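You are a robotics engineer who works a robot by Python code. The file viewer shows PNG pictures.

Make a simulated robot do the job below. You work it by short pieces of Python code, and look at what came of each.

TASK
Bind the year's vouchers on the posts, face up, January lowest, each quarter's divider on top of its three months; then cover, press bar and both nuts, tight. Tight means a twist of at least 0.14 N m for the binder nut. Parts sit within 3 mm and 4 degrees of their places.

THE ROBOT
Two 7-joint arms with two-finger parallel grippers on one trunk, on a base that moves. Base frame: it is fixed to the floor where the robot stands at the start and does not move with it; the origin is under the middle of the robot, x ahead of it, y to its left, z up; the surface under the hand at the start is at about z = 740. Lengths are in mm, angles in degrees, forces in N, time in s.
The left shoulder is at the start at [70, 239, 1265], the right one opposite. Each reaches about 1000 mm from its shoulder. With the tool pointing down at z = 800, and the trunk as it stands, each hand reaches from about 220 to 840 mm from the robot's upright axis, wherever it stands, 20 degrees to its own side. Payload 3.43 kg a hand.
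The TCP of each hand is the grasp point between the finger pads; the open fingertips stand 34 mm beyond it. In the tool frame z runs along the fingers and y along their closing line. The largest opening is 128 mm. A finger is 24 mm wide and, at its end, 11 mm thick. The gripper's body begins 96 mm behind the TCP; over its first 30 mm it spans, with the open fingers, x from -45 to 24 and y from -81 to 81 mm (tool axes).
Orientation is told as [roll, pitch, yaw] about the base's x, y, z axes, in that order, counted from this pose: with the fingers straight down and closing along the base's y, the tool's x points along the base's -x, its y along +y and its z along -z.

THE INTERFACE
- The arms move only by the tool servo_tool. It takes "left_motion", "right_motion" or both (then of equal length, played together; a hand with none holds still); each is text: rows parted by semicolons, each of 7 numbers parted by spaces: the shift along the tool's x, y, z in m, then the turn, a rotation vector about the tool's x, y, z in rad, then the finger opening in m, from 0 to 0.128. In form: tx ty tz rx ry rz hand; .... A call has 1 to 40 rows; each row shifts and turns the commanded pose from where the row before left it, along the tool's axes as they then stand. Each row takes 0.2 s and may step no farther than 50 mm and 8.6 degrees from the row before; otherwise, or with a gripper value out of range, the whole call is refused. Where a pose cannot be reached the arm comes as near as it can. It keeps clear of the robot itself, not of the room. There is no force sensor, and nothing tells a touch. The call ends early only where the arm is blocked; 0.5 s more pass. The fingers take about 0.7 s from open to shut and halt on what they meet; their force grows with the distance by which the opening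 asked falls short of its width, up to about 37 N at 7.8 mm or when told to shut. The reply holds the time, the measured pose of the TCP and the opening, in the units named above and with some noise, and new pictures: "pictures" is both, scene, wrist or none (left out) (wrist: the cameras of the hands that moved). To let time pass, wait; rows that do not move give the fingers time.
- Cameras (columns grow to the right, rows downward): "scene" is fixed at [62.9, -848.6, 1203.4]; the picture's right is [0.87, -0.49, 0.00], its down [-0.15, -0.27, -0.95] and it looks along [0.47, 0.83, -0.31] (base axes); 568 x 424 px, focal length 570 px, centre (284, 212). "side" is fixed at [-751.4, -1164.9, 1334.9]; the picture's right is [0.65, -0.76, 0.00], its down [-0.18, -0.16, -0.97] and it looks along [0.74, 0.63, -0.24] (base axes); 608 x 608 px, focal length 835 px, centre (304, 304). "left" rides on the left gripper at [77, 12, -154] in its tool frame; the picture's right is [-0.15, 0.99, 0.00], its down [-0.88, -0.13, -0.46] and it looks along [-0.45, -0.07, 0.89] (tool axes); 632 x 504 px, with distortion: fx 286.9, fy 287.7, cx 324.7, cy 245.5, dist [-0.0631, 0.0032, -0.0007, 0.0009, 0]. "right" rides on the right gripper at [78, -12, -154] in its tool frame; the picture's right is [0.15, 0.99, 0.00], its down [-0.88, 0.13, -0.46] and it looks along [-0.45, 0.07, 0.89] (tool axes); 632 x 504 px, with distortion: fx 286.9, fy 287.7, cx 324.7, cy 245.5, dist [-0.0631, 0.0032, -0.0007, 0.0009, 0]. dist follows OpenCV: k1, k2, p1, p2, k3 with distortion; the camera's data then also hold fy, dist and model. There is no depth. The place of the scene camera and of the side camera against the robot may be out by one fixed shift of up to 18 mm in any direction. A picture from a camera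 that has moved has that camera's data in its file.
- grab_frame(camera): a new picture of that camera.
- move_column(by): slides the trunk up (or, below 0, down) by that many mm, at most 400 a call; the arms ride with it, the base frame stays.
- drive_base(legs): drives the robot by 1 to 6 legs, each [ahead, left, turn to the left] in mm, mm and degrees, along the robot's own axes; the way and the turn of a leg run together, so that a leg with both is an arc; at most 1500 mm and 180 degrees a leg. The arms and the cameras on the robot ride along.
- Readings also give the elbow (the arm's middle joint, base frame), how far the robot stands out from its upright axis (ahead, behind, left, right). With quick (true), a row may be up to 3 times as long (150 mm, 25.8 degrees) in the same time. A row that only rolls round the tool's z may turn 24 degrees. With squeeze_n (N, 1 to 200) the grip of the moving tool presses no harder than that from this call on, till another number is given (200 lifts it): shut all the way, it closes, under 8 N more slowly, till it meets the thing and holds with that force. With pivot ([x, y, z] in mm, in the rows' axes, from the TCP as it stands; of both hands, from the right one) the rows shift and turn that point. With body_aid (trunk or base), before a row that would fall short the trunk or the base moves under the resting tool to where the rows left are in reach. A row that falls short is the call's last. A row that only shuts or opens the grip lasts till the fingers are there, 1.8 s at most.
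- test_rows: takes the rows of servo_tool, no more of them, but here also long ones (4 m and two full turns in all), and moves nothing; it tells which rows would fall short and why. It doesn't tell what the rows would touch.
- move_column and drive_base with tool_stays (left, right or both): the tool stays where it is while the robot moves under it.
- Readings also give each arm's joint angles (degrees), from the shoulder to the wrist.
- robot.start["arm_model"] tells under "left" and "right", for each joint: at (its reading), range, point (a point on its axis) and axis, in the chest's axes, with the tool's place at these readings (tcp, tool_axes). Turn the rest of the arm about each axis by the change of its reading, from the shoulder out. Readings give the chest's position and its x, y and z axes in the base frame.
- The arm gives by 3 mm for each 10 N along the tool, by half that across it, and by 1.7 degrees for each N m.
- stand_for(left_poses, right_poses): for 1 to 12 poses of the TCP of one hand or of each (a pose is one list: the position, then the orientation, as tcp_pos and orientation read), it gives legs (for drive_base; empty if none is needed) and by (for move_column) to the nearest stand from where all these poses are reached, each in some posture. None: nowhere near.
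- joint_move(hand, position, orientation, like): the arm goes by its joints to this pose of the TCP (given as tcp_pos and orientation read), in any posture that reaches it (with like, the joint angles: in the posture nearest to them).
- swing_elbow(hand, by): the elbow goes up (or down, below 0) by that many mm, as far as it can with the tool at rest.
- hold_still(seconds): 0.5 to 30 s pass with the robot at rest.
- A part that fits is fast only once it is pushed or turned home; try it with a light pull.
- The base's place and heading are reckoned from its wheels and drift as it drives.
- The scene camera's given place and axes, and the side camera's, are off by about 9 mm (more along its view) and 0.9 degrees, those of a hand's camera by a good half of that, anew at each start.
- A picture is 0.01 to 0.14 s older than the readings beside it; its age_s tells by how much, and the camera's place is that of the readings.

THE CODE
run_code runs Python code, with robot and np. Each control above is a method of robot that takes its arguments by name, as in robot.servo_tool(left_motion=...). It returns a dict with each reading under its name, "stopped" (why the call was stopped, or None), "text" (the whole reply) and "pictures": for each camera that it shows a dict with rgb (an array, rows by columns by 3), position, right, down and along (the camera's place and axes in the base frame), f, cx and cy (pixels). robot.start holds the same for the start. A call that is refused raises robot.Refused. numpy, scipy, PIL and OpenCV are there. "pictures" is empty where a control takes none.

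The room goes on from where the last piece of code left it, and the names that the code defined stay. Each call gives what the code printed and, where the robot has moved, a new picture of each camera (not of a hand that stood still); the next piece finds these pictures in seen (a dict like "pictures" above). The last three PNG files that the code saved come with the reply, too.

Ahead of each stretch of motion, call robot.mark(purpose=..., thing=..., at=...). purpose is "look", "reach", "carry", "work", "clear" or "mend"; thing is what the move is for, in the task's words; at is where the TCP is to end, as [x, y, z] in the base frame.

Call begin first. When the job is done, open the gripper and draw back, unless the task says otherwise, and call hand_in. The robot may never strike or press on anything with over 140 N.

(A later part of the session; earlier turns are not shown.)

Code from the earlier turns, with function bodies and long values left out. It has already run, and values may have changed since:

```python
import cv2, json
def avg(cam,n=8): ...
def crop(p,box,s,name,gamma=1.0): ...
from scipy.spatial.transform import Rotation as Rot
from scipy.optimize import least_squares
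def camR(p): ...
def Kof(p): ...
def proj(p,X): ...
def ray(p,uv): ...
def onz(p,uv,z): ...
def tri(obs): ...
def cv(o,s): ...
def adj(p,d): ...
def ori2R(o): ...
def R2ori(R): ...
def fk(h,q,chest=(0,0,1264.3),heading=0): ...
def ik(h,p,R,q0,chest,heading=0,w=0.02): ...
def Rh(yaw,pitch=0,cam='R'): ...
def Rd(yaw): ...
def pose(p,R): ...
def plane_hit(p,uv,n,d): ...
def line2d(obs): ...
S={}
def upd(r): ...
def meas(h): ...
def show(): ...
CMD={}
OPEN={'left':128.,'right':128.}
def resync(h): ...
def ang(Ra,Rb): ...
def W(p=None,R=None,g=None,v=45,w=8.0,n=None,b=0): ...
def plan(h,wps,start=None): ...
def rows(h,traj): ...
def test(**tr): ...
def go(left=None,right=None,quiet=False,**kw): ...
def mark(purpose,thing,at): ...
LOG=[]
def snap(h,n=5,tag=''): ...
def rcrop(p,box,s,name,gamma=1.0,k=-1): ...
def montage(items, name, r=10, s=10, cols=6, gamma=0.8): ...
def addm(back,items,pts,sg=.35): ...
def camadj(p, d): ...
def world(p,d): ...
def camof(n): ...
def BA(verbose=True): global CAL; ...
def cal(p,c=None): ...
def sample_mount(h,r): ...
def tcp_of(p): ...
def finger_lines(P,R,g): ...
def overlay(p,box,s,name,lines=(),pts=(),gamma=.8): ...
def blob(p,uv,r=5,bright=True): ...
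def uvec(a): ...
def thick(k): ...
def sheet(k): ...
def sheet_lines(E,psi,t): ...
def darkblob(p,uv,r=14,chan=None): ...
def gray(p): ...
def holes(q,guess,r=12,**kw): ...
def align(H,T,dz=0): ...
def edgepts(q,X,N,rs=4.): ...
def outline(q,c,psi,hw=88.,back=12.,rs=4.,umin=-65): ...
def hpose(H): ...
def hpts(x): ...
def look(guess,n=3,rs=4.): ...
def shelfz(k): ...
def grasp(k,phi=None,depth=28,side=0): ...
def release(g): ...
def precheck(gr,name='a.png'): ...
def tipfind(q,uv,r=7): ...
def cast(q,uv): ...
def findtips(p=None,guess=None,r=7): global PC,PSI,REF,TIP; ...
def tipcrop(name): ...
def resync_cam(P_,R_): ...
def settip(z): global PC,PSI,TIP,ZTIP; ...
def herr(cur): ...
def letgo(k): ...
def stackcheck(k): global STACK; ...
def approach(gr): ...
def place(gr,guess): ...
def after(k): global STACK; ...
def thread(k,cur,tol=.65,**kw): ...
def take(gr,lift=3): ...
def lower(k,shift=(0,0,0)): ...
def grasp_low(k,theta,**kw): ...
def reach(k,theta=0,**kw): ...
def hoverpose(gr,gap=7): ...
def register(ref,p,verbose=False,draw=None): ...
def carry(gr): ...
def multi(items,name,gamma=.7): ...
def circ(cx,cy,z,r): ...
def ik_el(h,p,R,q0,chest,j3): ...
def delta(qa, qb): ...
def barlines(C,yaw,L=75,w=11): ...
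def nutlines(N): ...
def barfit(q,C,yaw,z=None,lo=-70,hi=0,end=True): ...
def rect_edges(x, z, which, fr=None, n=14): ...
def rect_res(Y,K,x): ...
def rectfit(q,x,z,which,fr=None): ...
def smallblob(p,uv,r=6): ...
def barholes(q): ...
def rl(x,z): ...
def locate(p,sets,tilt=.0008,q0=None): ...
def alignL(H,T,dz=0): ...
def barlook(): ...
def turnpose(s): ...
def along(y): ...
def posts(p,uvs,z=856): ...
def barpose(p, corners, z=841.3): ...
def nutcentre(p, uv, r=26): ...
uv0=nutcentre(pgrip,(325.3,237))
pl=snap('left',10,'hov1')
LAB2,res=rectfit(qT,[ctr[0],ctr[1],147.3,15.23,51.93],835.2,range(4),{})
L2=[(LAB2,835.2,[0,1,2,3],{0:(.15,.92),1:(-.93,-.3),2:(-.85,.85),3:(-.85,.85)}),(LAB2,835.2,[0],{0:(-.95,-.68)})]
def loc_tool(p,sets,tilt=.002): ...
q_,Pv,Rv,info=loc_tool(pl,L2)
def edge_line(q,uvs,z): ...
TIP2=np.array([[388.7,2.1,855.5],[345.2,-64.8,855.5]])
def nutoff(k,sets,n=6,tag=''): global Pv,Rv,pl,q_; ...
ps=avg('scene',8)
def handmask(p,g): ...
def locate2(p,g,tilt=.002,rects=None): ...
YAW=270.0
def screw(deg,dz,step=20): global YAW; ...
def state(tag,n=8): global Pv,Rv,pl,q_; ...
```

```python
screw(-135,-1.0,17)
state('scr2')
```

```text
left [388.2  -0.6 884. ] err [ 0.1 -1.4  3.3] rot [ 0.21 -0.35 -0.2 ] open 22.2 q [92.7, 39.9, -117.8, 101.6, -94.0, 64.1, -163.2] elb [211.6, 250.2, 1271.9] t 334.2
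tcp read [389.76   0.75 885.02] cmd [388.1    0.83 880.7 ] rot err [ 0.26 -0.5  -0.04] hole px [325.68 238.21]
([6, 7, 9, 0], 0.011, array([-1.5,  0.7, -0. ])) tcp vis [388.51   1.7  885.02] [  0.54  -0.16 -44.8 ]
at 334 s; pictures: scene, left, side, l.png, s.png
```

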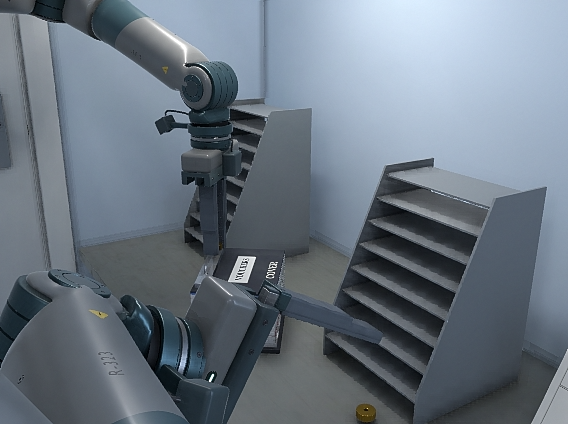

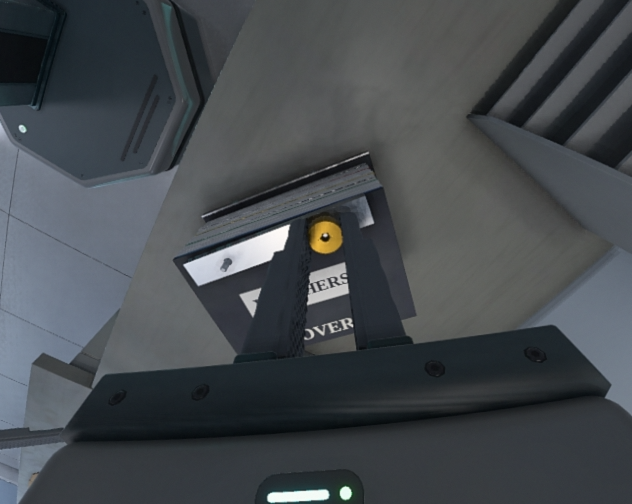

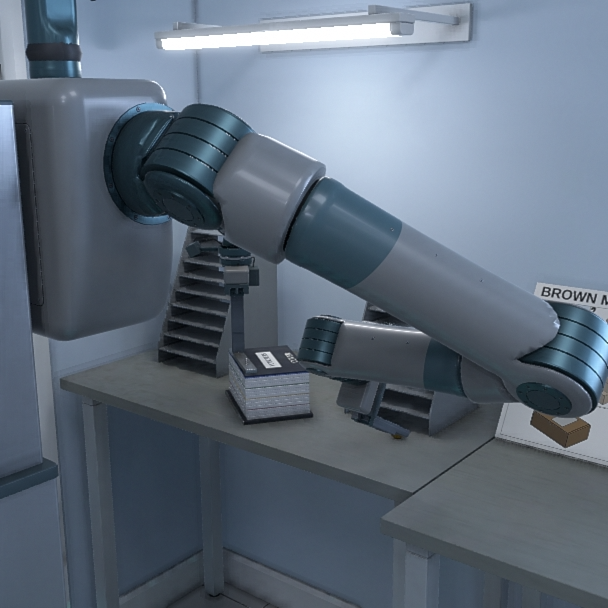

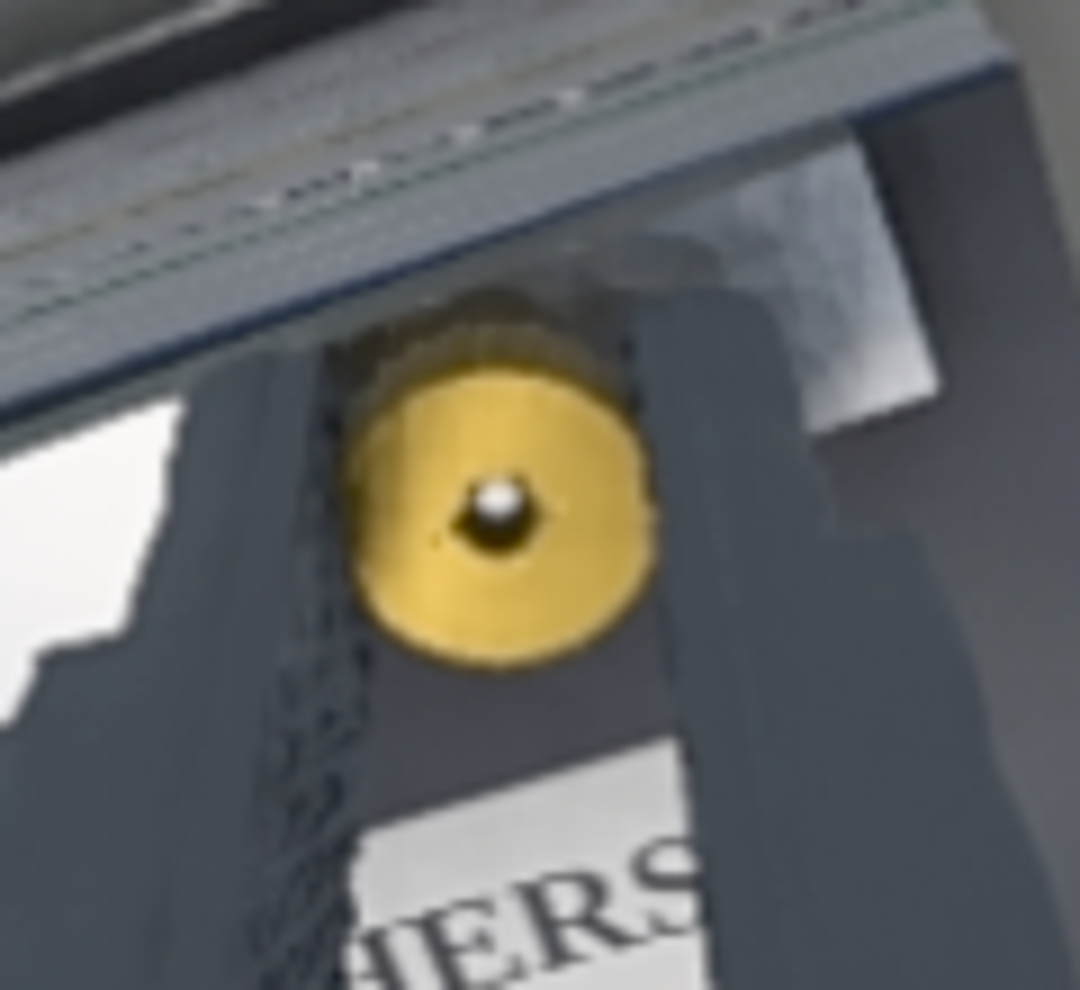

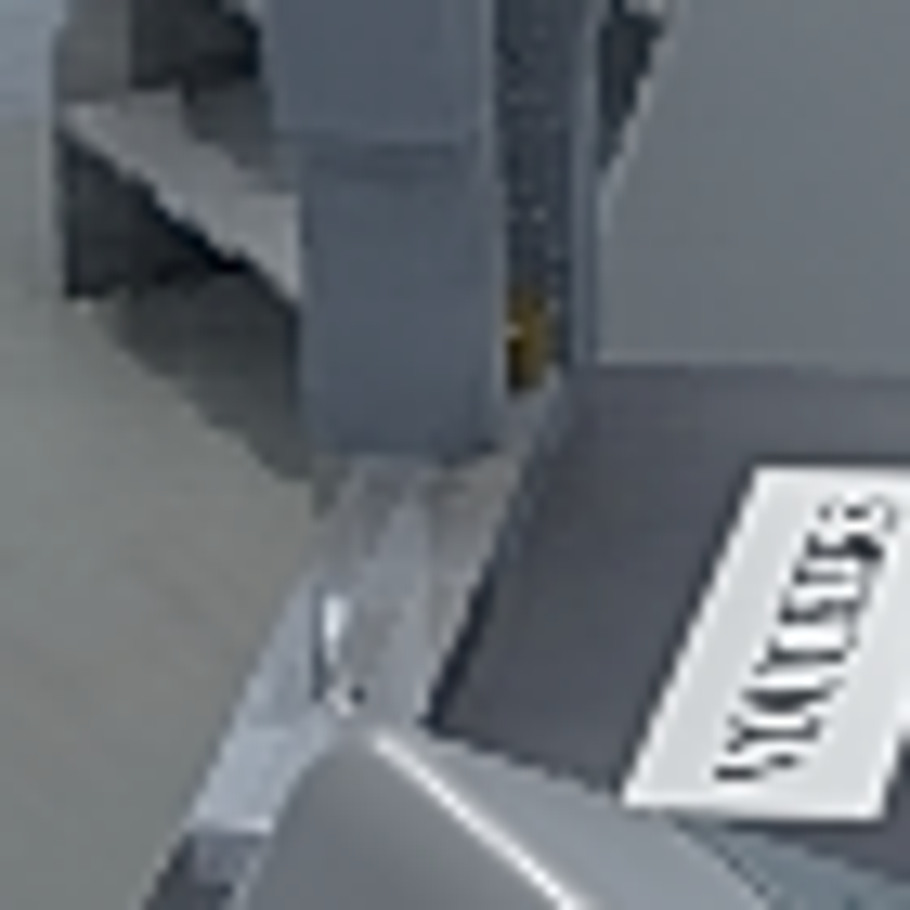

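```python
def regrip(to=280.0,dz=0,sq=20):
    go(left=plan('left',[W(g=35,n=1)]),quiet=True)
    global YAW
    n=int(np.ceil((to-YAW)/23.5)); p0=CMD['left'][0]
    go(left=[[p0+[0,0,dz*(i+1)/n],Rd(YAW+(to-YAW)*(i+1)/n),35] for i in range(n)],quiet=True); YAW=to
    p=snap('left',4,'open'); P,R=tcp_of(p); print('open: rot err',np.degrees(Rot.from_matrix(R@CMD['left'][1].T).as_rotvec()).round(2))
    q,Pv,Rv,info=locate2(p,35); print(info,'tcp vis',Pv)
    crop(p,(270,180,390,290),9,'l0.png',gamma=.7)
    ps=avg('scene',8); crop(ps,(180,220,250,290),13,'s0.png',gamma=.7)
    go(left=plan('left',[W(g=0,n=1)]),squeeze_n=sq)
regrip()
screw(-325,-1.3,20)
state('scr3')
```

```text
open: rot err [-0.03  0.03  0.03]
([17, 10, 24, 2], 0.009, array([1. , 2.3, 0.8])) tcp vis [388.72   1.03 882.77]
left [388.5  -1.6 881.3] err [ 0.4 -2.4  0.6] rot [ 0.31 -0.05 -0.3 ] open 23.5 q [85.2, 41.9, -107.0, 101.2, -98.0, 71.1, 160.6] elb [203.6, 260.6, 1233.4] t 339.2
left [389.   -1.1 881.3] err [ 0.9 -1.9  1.9] rot [ 0.35 -0.21 -0.5 ] open 22.5 q [92.5, 39.8, -117.8, 101.5, -94.1, 64.1, -163.5] elb [211.7, 248.6, 1267.3] t 343.1
tcp read [388.65  -0.8  880.87] cmd [388.1    0.83 879.4 ] rot err [ 0.31 -0.38 -0.49] hole px [325.46 239.13]
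([7, 7, 9, 0], 0.012, array([0.1, 1.6, 0.3])) tcp vis [389.17   1.12 881.22] [  0.49  -0.05 -45.11]
at 343 s; pictures: scene, left, side, s0.png, l.png, s.png
```

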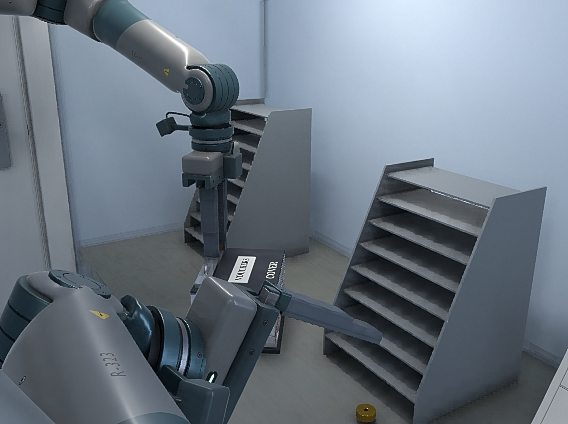

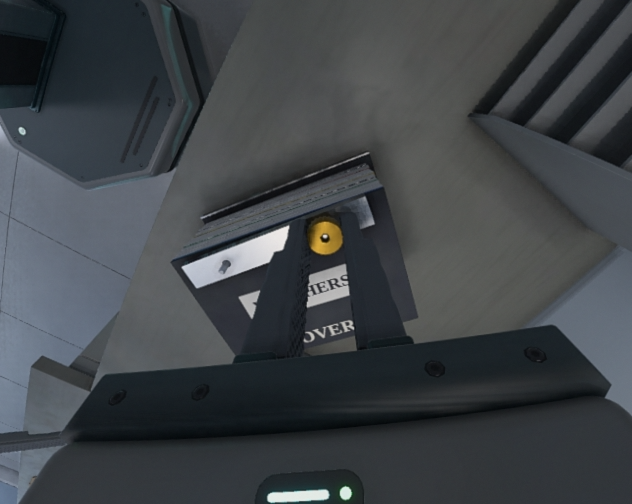

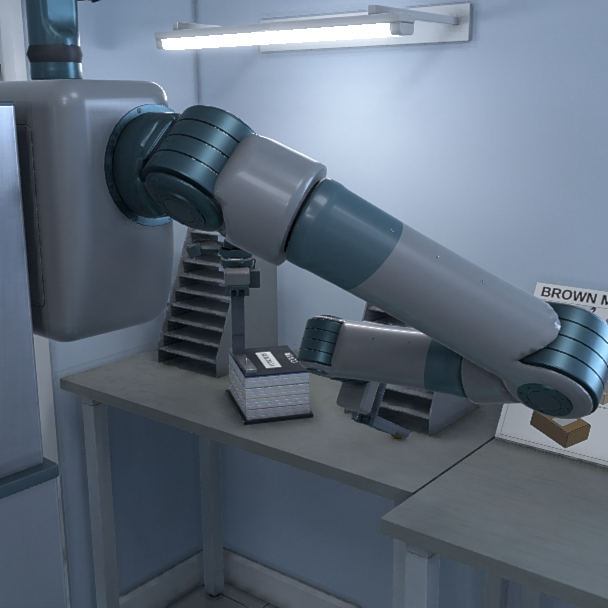

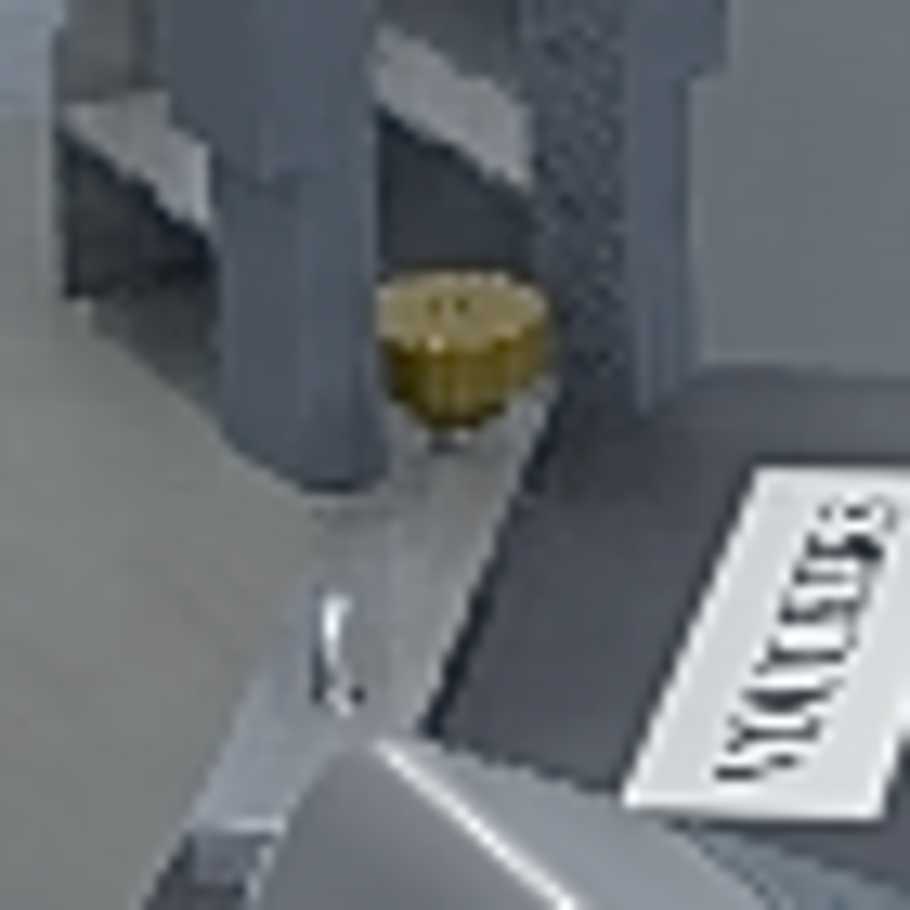

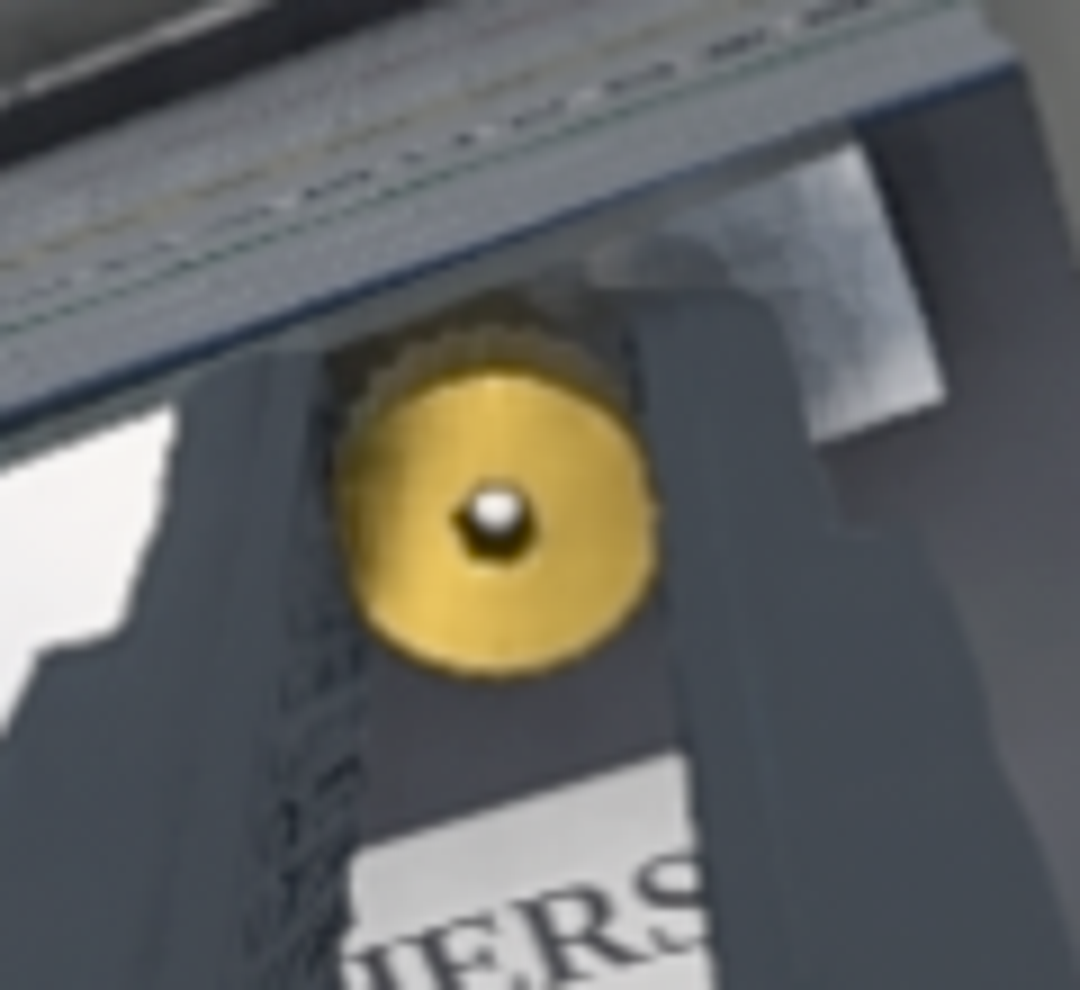

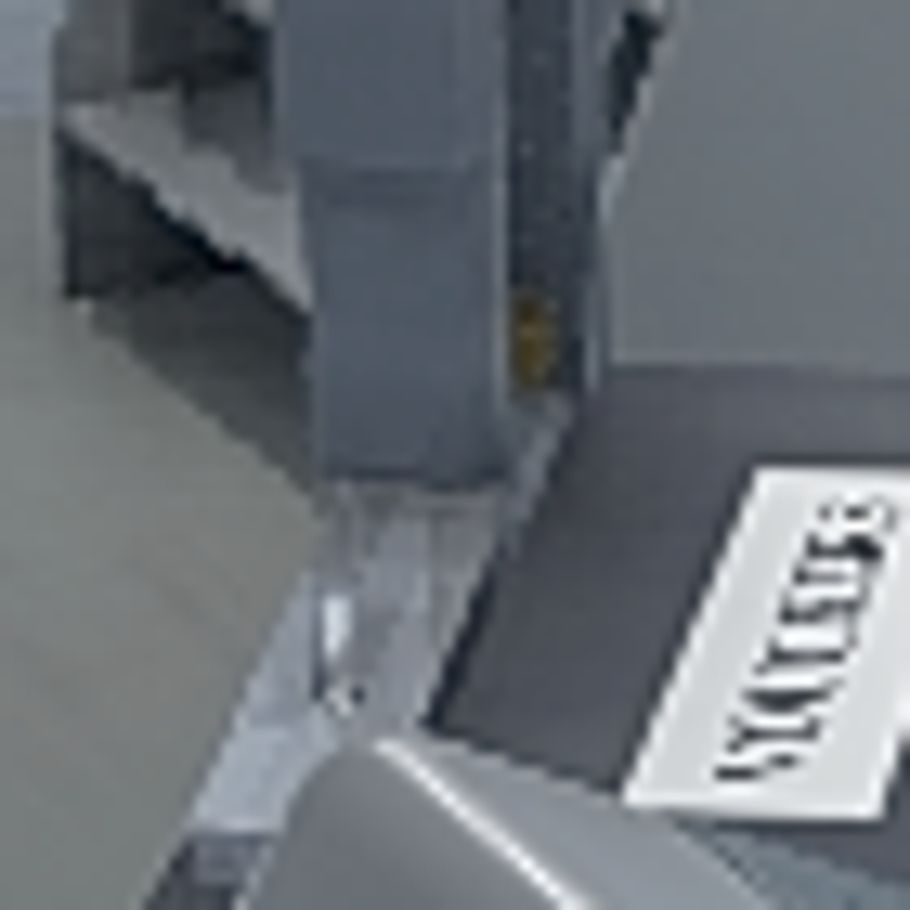

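```python
def topfit(p,uv=(325.3,238)):
    a=p['rgb'].astype(np.float32); y=a[:,:,0]+a[:,:,1]-1.2*a[:,:,2]
    an=np.radians(np.r_[np.arange(40,141,5),np.arange(230,311,5),-10,0,10,170,180,190]); pts=[]
    for t in an:
        r=np.linspace(12,22,101); xs=uv[0]-.5+r*np.cos(t); ys=uv[1]-.5+r*np.sin(t)
        v=cv2.remap(y,xs[None].astype(np.float32),ys[None].astype(np.float32),cv2.INTER_CUBIC)[0]
        g=-np.gradient(cv2.GaussianBlur(v[None],(0,0),4)[0]); i=g.argmax(); pts.append((uv[0]+r[i]*np.cos(t),uv[1]+r[i]*np.sin(t)))
    return np.array(pts)
def nutz(p,k,g):
    q,Pv,Rv,info=locate2(p,g); pts=topfit(p)
    def f(x):
        Y=onz(q,pts,860); return np.hypot(Y[:,0]-x[0],Y[:,1]-x[1])-x[2]
    s=least_squares(f,[TIP2[k][0],TIP2[k][1],12],loss='cauchy',f_scale=.15); C=np.r_[s.x[:2],860]; o=np.array(q['position']); v=C-o
    t=((TIP2[k]-o)[:2]@v[:2])/(v[:2]@v[:2]); X=o+t*v
    return 'z %.2f  side %.2f  r@860 %.2f  tcpz %.2f'%(X[2],np.linalg.norm((X-TIP2[k])[:2]),s.x[2],Pv[2])
for p_ in LOG[-7:]:
    print(p_['tag'],nutz(p_,0,35 if p_['tag']=='open' else 22.4))
```

```text
low1 z 872.18  side 0.89  r@860 12.23  tcpz 896.41
low2 z 864.83  side 0.06  r@860 11.79  tcpz 889.50
low3 z 860.66  side 0.01  r@860 11.66  tcpz 886.92
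scr1 z 861.45  side 0.29  r@860 11.77  tcpz 886.16
scr2 z 861.72  side 0.10  r@860 11.88  tcpz 884.99
open z 860.79  side 0.32  r@860 11.87  tcpz 882.77
scr3 z 860.82  side 0.04  r@860 11.83  tcpz 881.22
at 343 s; pictures: none, as the robot has not moved
```

```python
regrip(dz=1.0)
screw(-325,-1.1,23.5)
state('scr4')
for p_ in LOG[-2:]:
    print(p_['tag'],nutz(p_,0,35 if p_['tag']=='open' else 22.4))
```

```text
open: rot err [ 0.2  -0.1  -0.13]
([17, 10, 24, 1], 0.023, array([0.1, 2.2, 0.4])) tcp vis [388.87   1.84 882.94]
left [388.6  -0.3 880.4] err [ 0.5 -1.1 -0. ] rot [ 0.08  0.12 -0.6 ] open 23.4 q [85.5, 42.0, -107.1, 101.3, -97.7, 71.0, 160.2] elb [201.1, 261.3, 1232.6] t 348.7
left [388.1  -0.8 878.9] err [ 0.  -1.6 -0.4] rot [-0.   -0.14 -0.8 ] open 22.5 q [92.5, 39.8, -118.2, 101.3, -93.9, 63.4, -163.9] elb [213.9, 246.1, 1271.1] t 352.0
tcp read [388.24   0.07 880.98] cmd [388.1    0.83 879.3 ] rot err [-0.02 -0.44 -0.54] hole px [325.4  239.35]
([7, 7, 8, 0], 0.009, array([ 0.4,  1.1, -0.2])) tcp vis [389.02   1.43 880.78] [  0.3   -0.32 -45.21]
open z 860.32  side 0.10  r@860 11.86  tcpz 882.94
scr4 z 860.12  side 0.03  r@860 11.79  tcpz 880.78
at 352 s; pictures: scene, side, s0.png, l.png, s.png
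```

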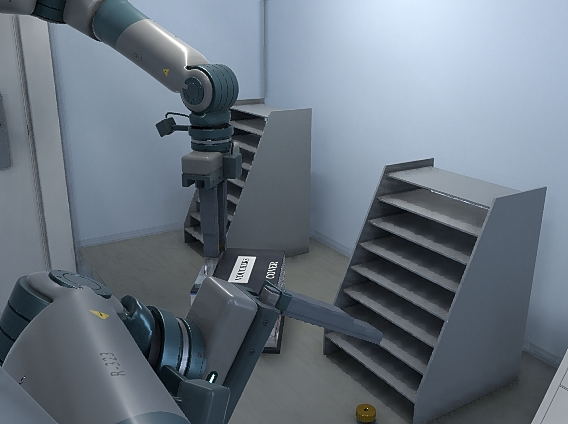

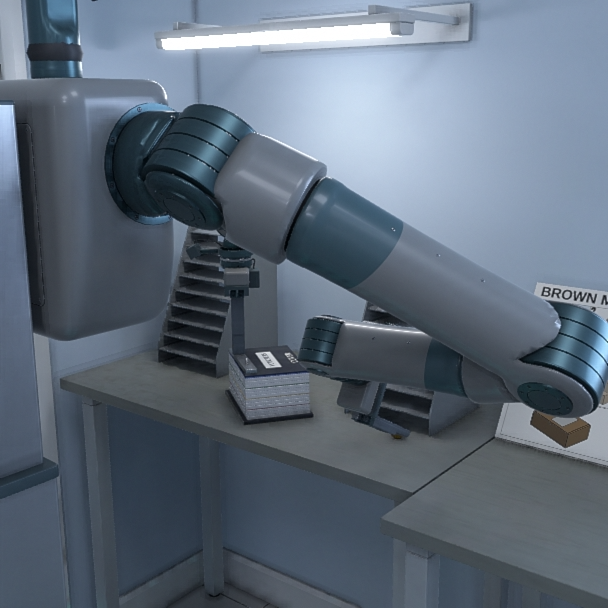

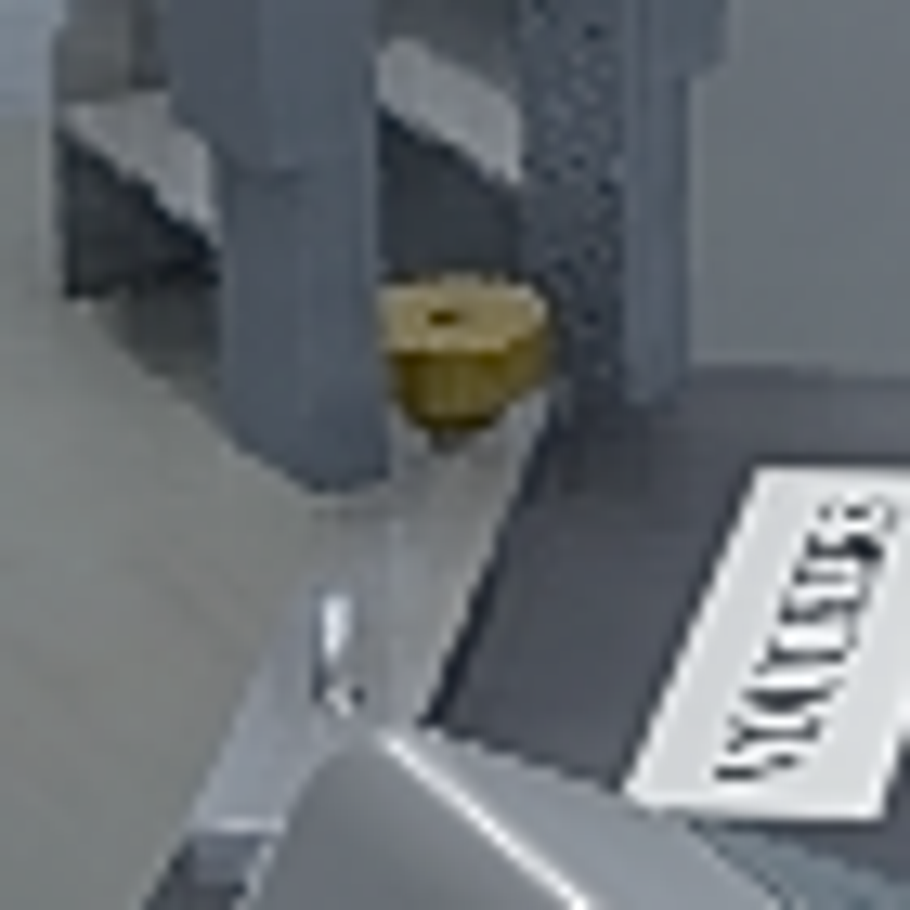

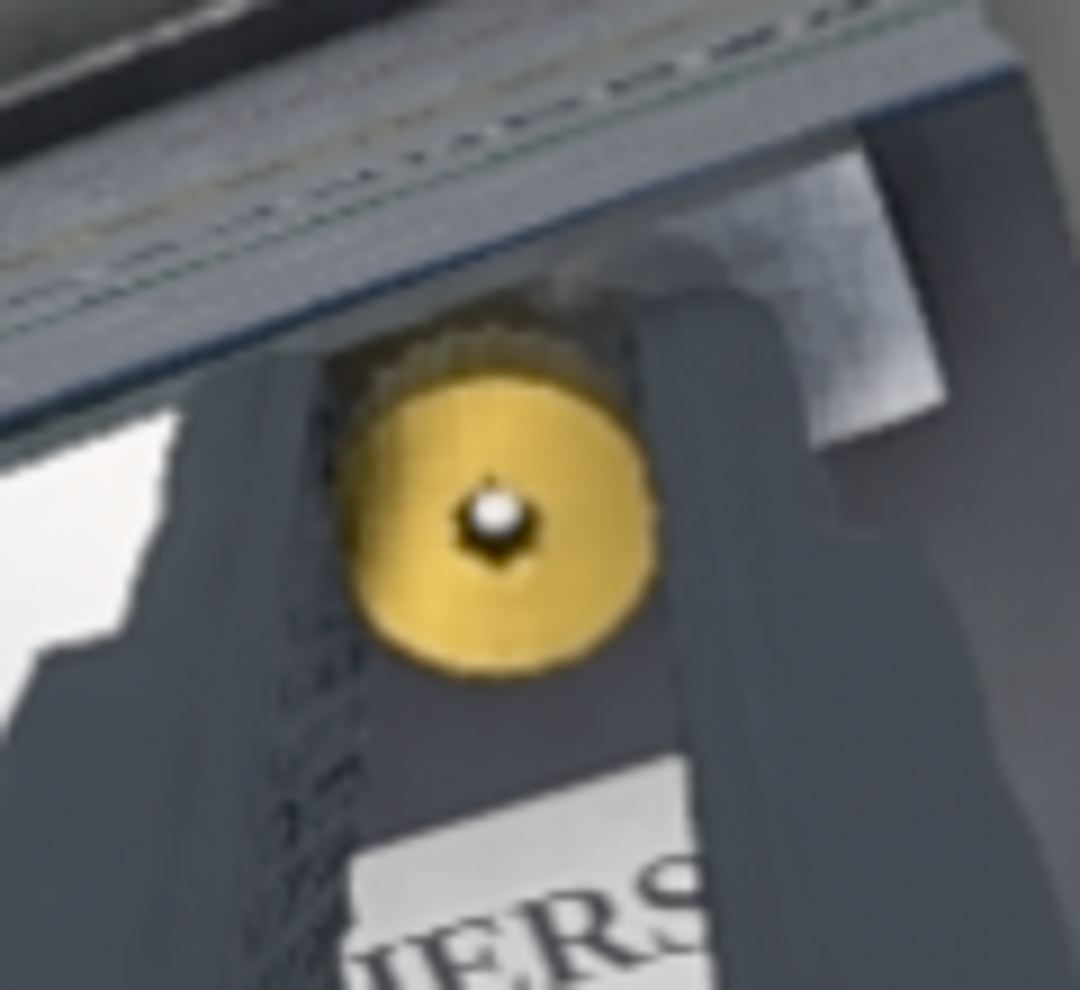

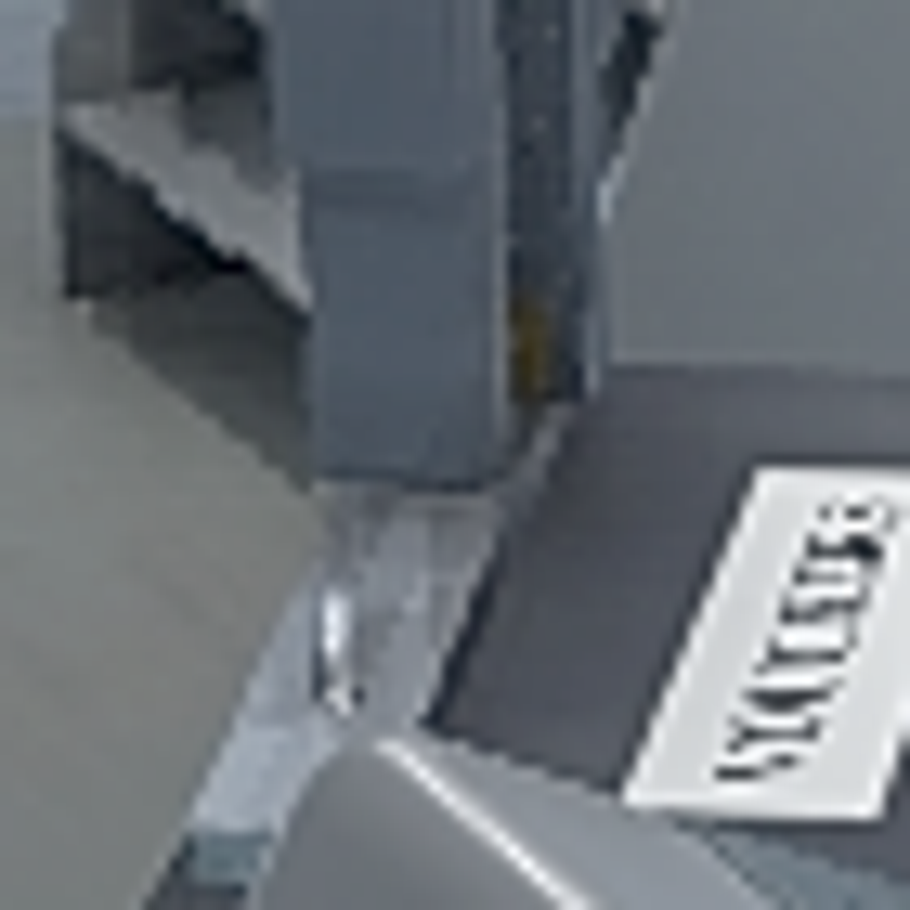

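```python
def lag(n=10):
    p=snap('left',n,'end'); P,R=tcp_of(p); return p,np.degrees(Rot.from_matrix(R@CMD['left'][1].T).as_rotvec())[2]
def stroke(k,sq=20):
    regrip(dz=0.6,sq=sq); print('   ',nutz(LOG[-1],k,35))
    screw(-325,-0.8,23.5); p,l=lag(); print('END lag %.2f'%l,nutz(p,k,22.4)); return l
for i in range(2):
    l=stroke(0)
    if l>-0.15: break
crop(LOG[-1],(270,180,390,290),9,'l.png',gamma=.7)
```

```text
open: rot err [-0.03 -0.38 -0.15]
([17, 10, 24, 1], 0.015, array([0.9, 2.4, 1.5])) tcp vis [389.08   2.15 881.29]
left [387.2  -2.3 880.3] err [-0.9 -3.1  0.4] rot [ 0.12 -0.08 -0.4 ] open 23.7 q [85.4, 42.1, -106.9, 101.4, -97.9, 71.2, 160.6] elb [199.5, 259.8, 1230.7] t 356.8
    z 859.43  side 0.28  r@860 11.73  tcpz 881.29
left [388.7   0.3 878.6] err [ 0.6 -0.5 -0.5] rot [ 0.36  0.21 -0.8 ] open 22.3 q [92.1, 39.8, -117.6, 101.1, -93.9, 64.2, -164.3] elb [215.0, 249.0, 1269.5] t 360.2
END lag -0.67 z 859.55  side 0.10  r@860 11.73  tcpz 880.12
open: rot err [-0.05 -0.14  0.04]
([17, 10, 24, 1], 0.012, array([0.1, 2.2, 0.3])) tcp vis [388.89   1.98 879.72]
left [387.7  -0.3 878.7] err [-0.4 -1.1 -1. ] rot [ 0.18  0.13 -0.5 ] open 23.6 q [85.4, 42.1, -106.7, 101.3, -97.7, 71.3, 160.3] elb [198.9, 263.0, 1227.6] t 364.9
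    z 858.75  side 0.19  r@860 11.70  tcpz 879.72
left [388.2  -1.1 876.4] err [ 0.1 -1.9 -2.5] rot [-0.   -0.28 -0.8 ] open 22.4 q [91.7, 40.2, -116.6, 101.4, -94.4, 64.5, -164.2] elb [208.9, 250.3, 1263.5] t 368.6
END lag -0.79 z 859.47  side 0.17  r@860 11.67  tcpz 878.58
at 369 s; pictures: scene, side, l0.png, s0.png, l.png
```

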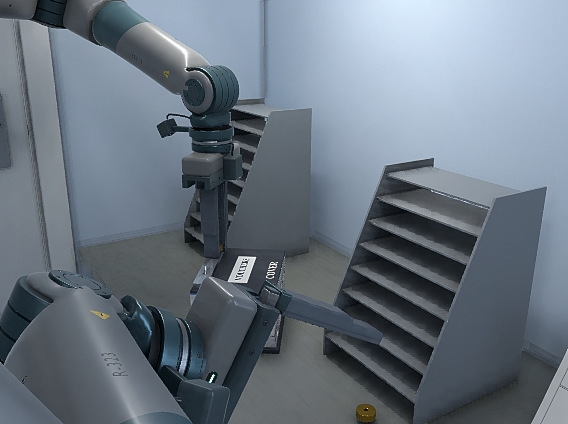

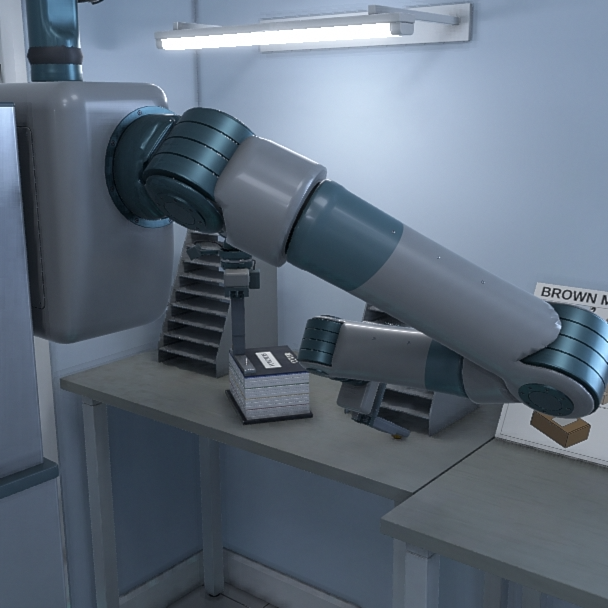

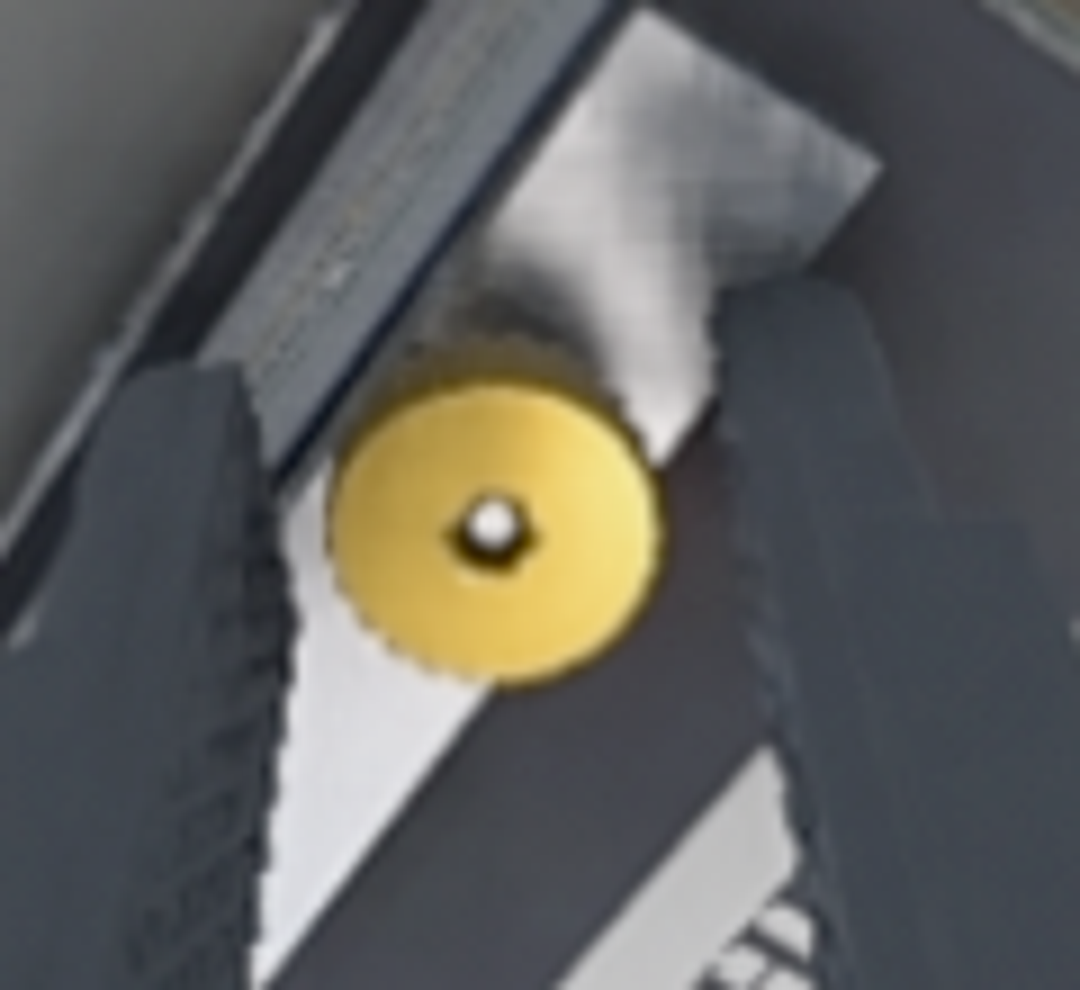

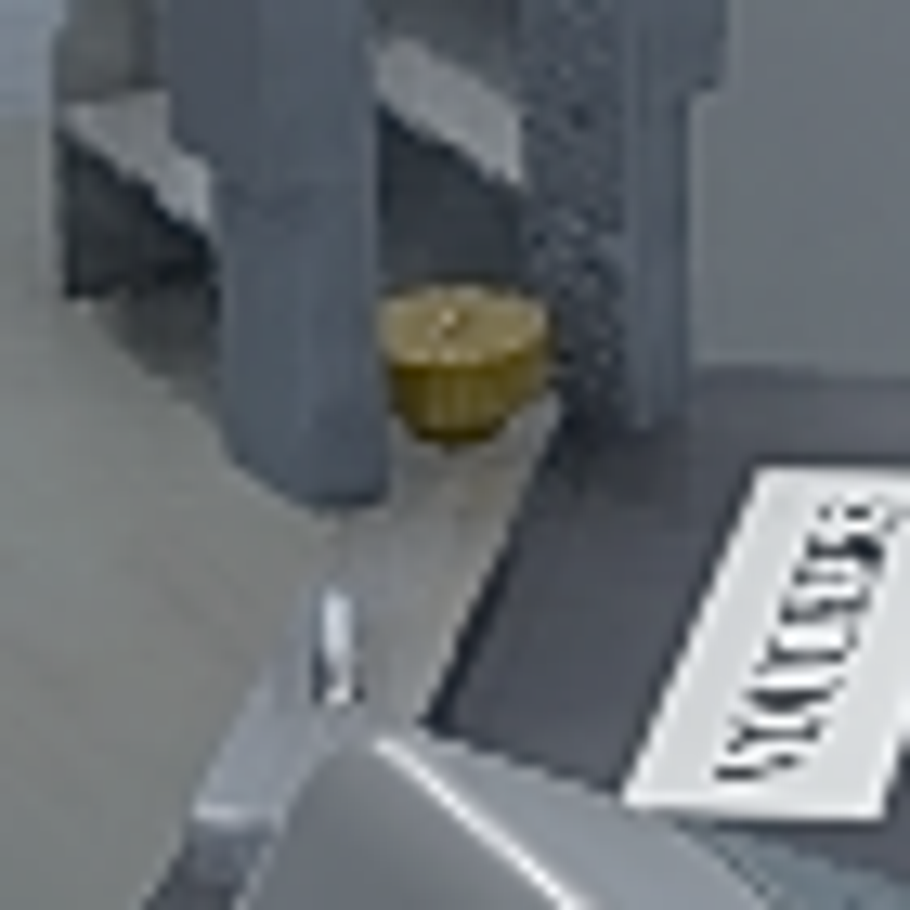

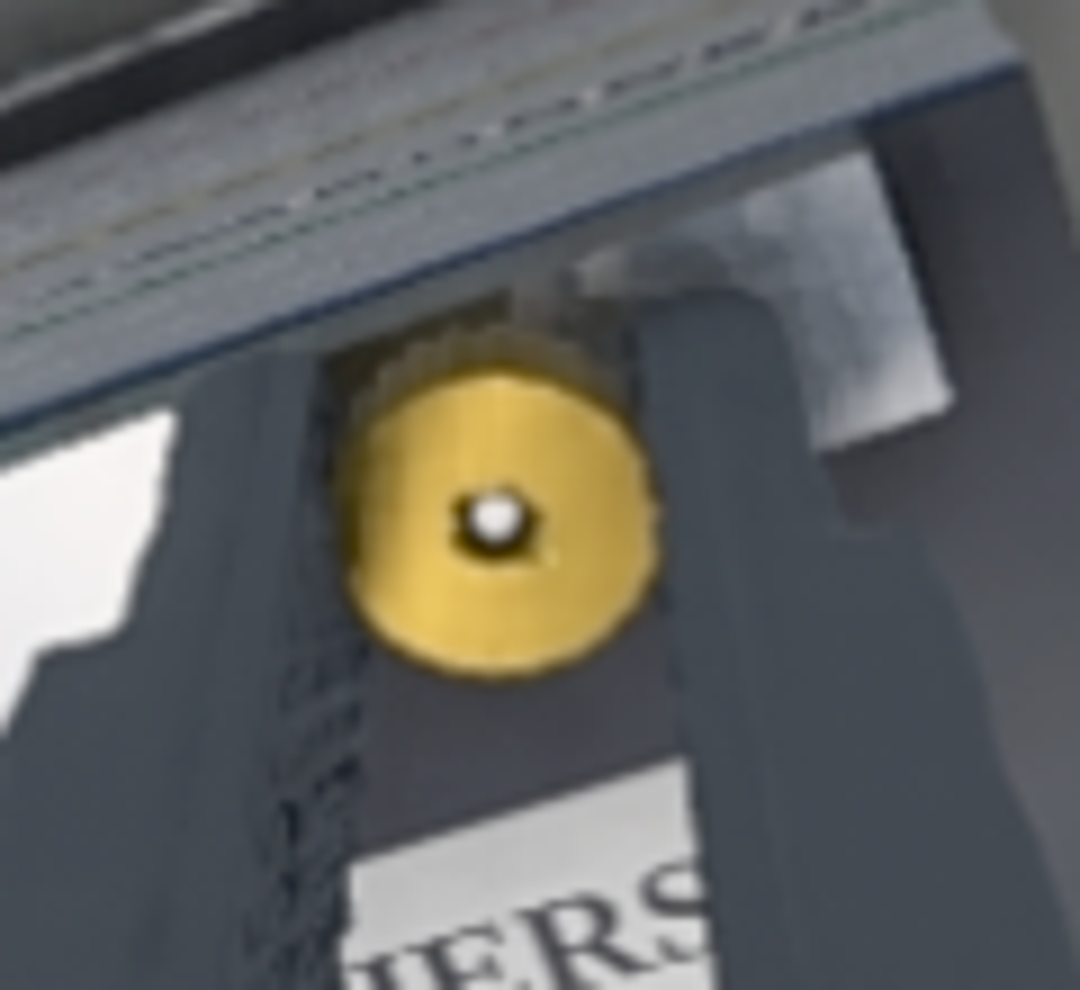

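```python
def stroke(k,sq=20,up=0.6,deg=325):
    regrip(dz=up,sq=sq); print('   ',nutz(LOG[-1],k,35))
    screw(-deg,-0.8*deg/325,23.5); p,l=lag(); print('END lag %.2f'%l,nutz(p,k,22.4)); return l
l=stroke(0,up=2.2)
crop(LOG[-1],(270,180,390,290),9,'l.png',gamma=.7)
```

```text
open: rot err [-0.01 -0.14 -0.17]
([18, 8, 9, 0], 0.656, array([22.7, -4.5, -3.3])) tcp vis [400.49  -4.31 876.41]
left [388.   -0.6 878.5] err [-0.1 -1.4 -2.6] rot [ 0.06  0.21 -0.3 ] open 22.8 q [84.4, 42.1, -105.8, 101.1, -98.2, 71.8, 160.3] elb [198.4, 261.0, 1226.3] t 374.0
    z 856.17  side 8.30  r@860 13.99  tcpz 876.41
left [389.4  -0.4 878.4] err [ 1.3 -1.2 -1.9] rot [ 0.07 -0.07 -0.6 ] open 0.0 q [91.9, 40.2, -116.6, 101.4, -94.1, 64.8, -164.0] elb [209.6, 252.0, 1261.0] t 377.4
END lag -0.42 z 871.08  side 2.65  r@860 13.47  tcpz 880.81
at 377 s; pictures: scene, left, side, l0.png, s0.png, l.png
```

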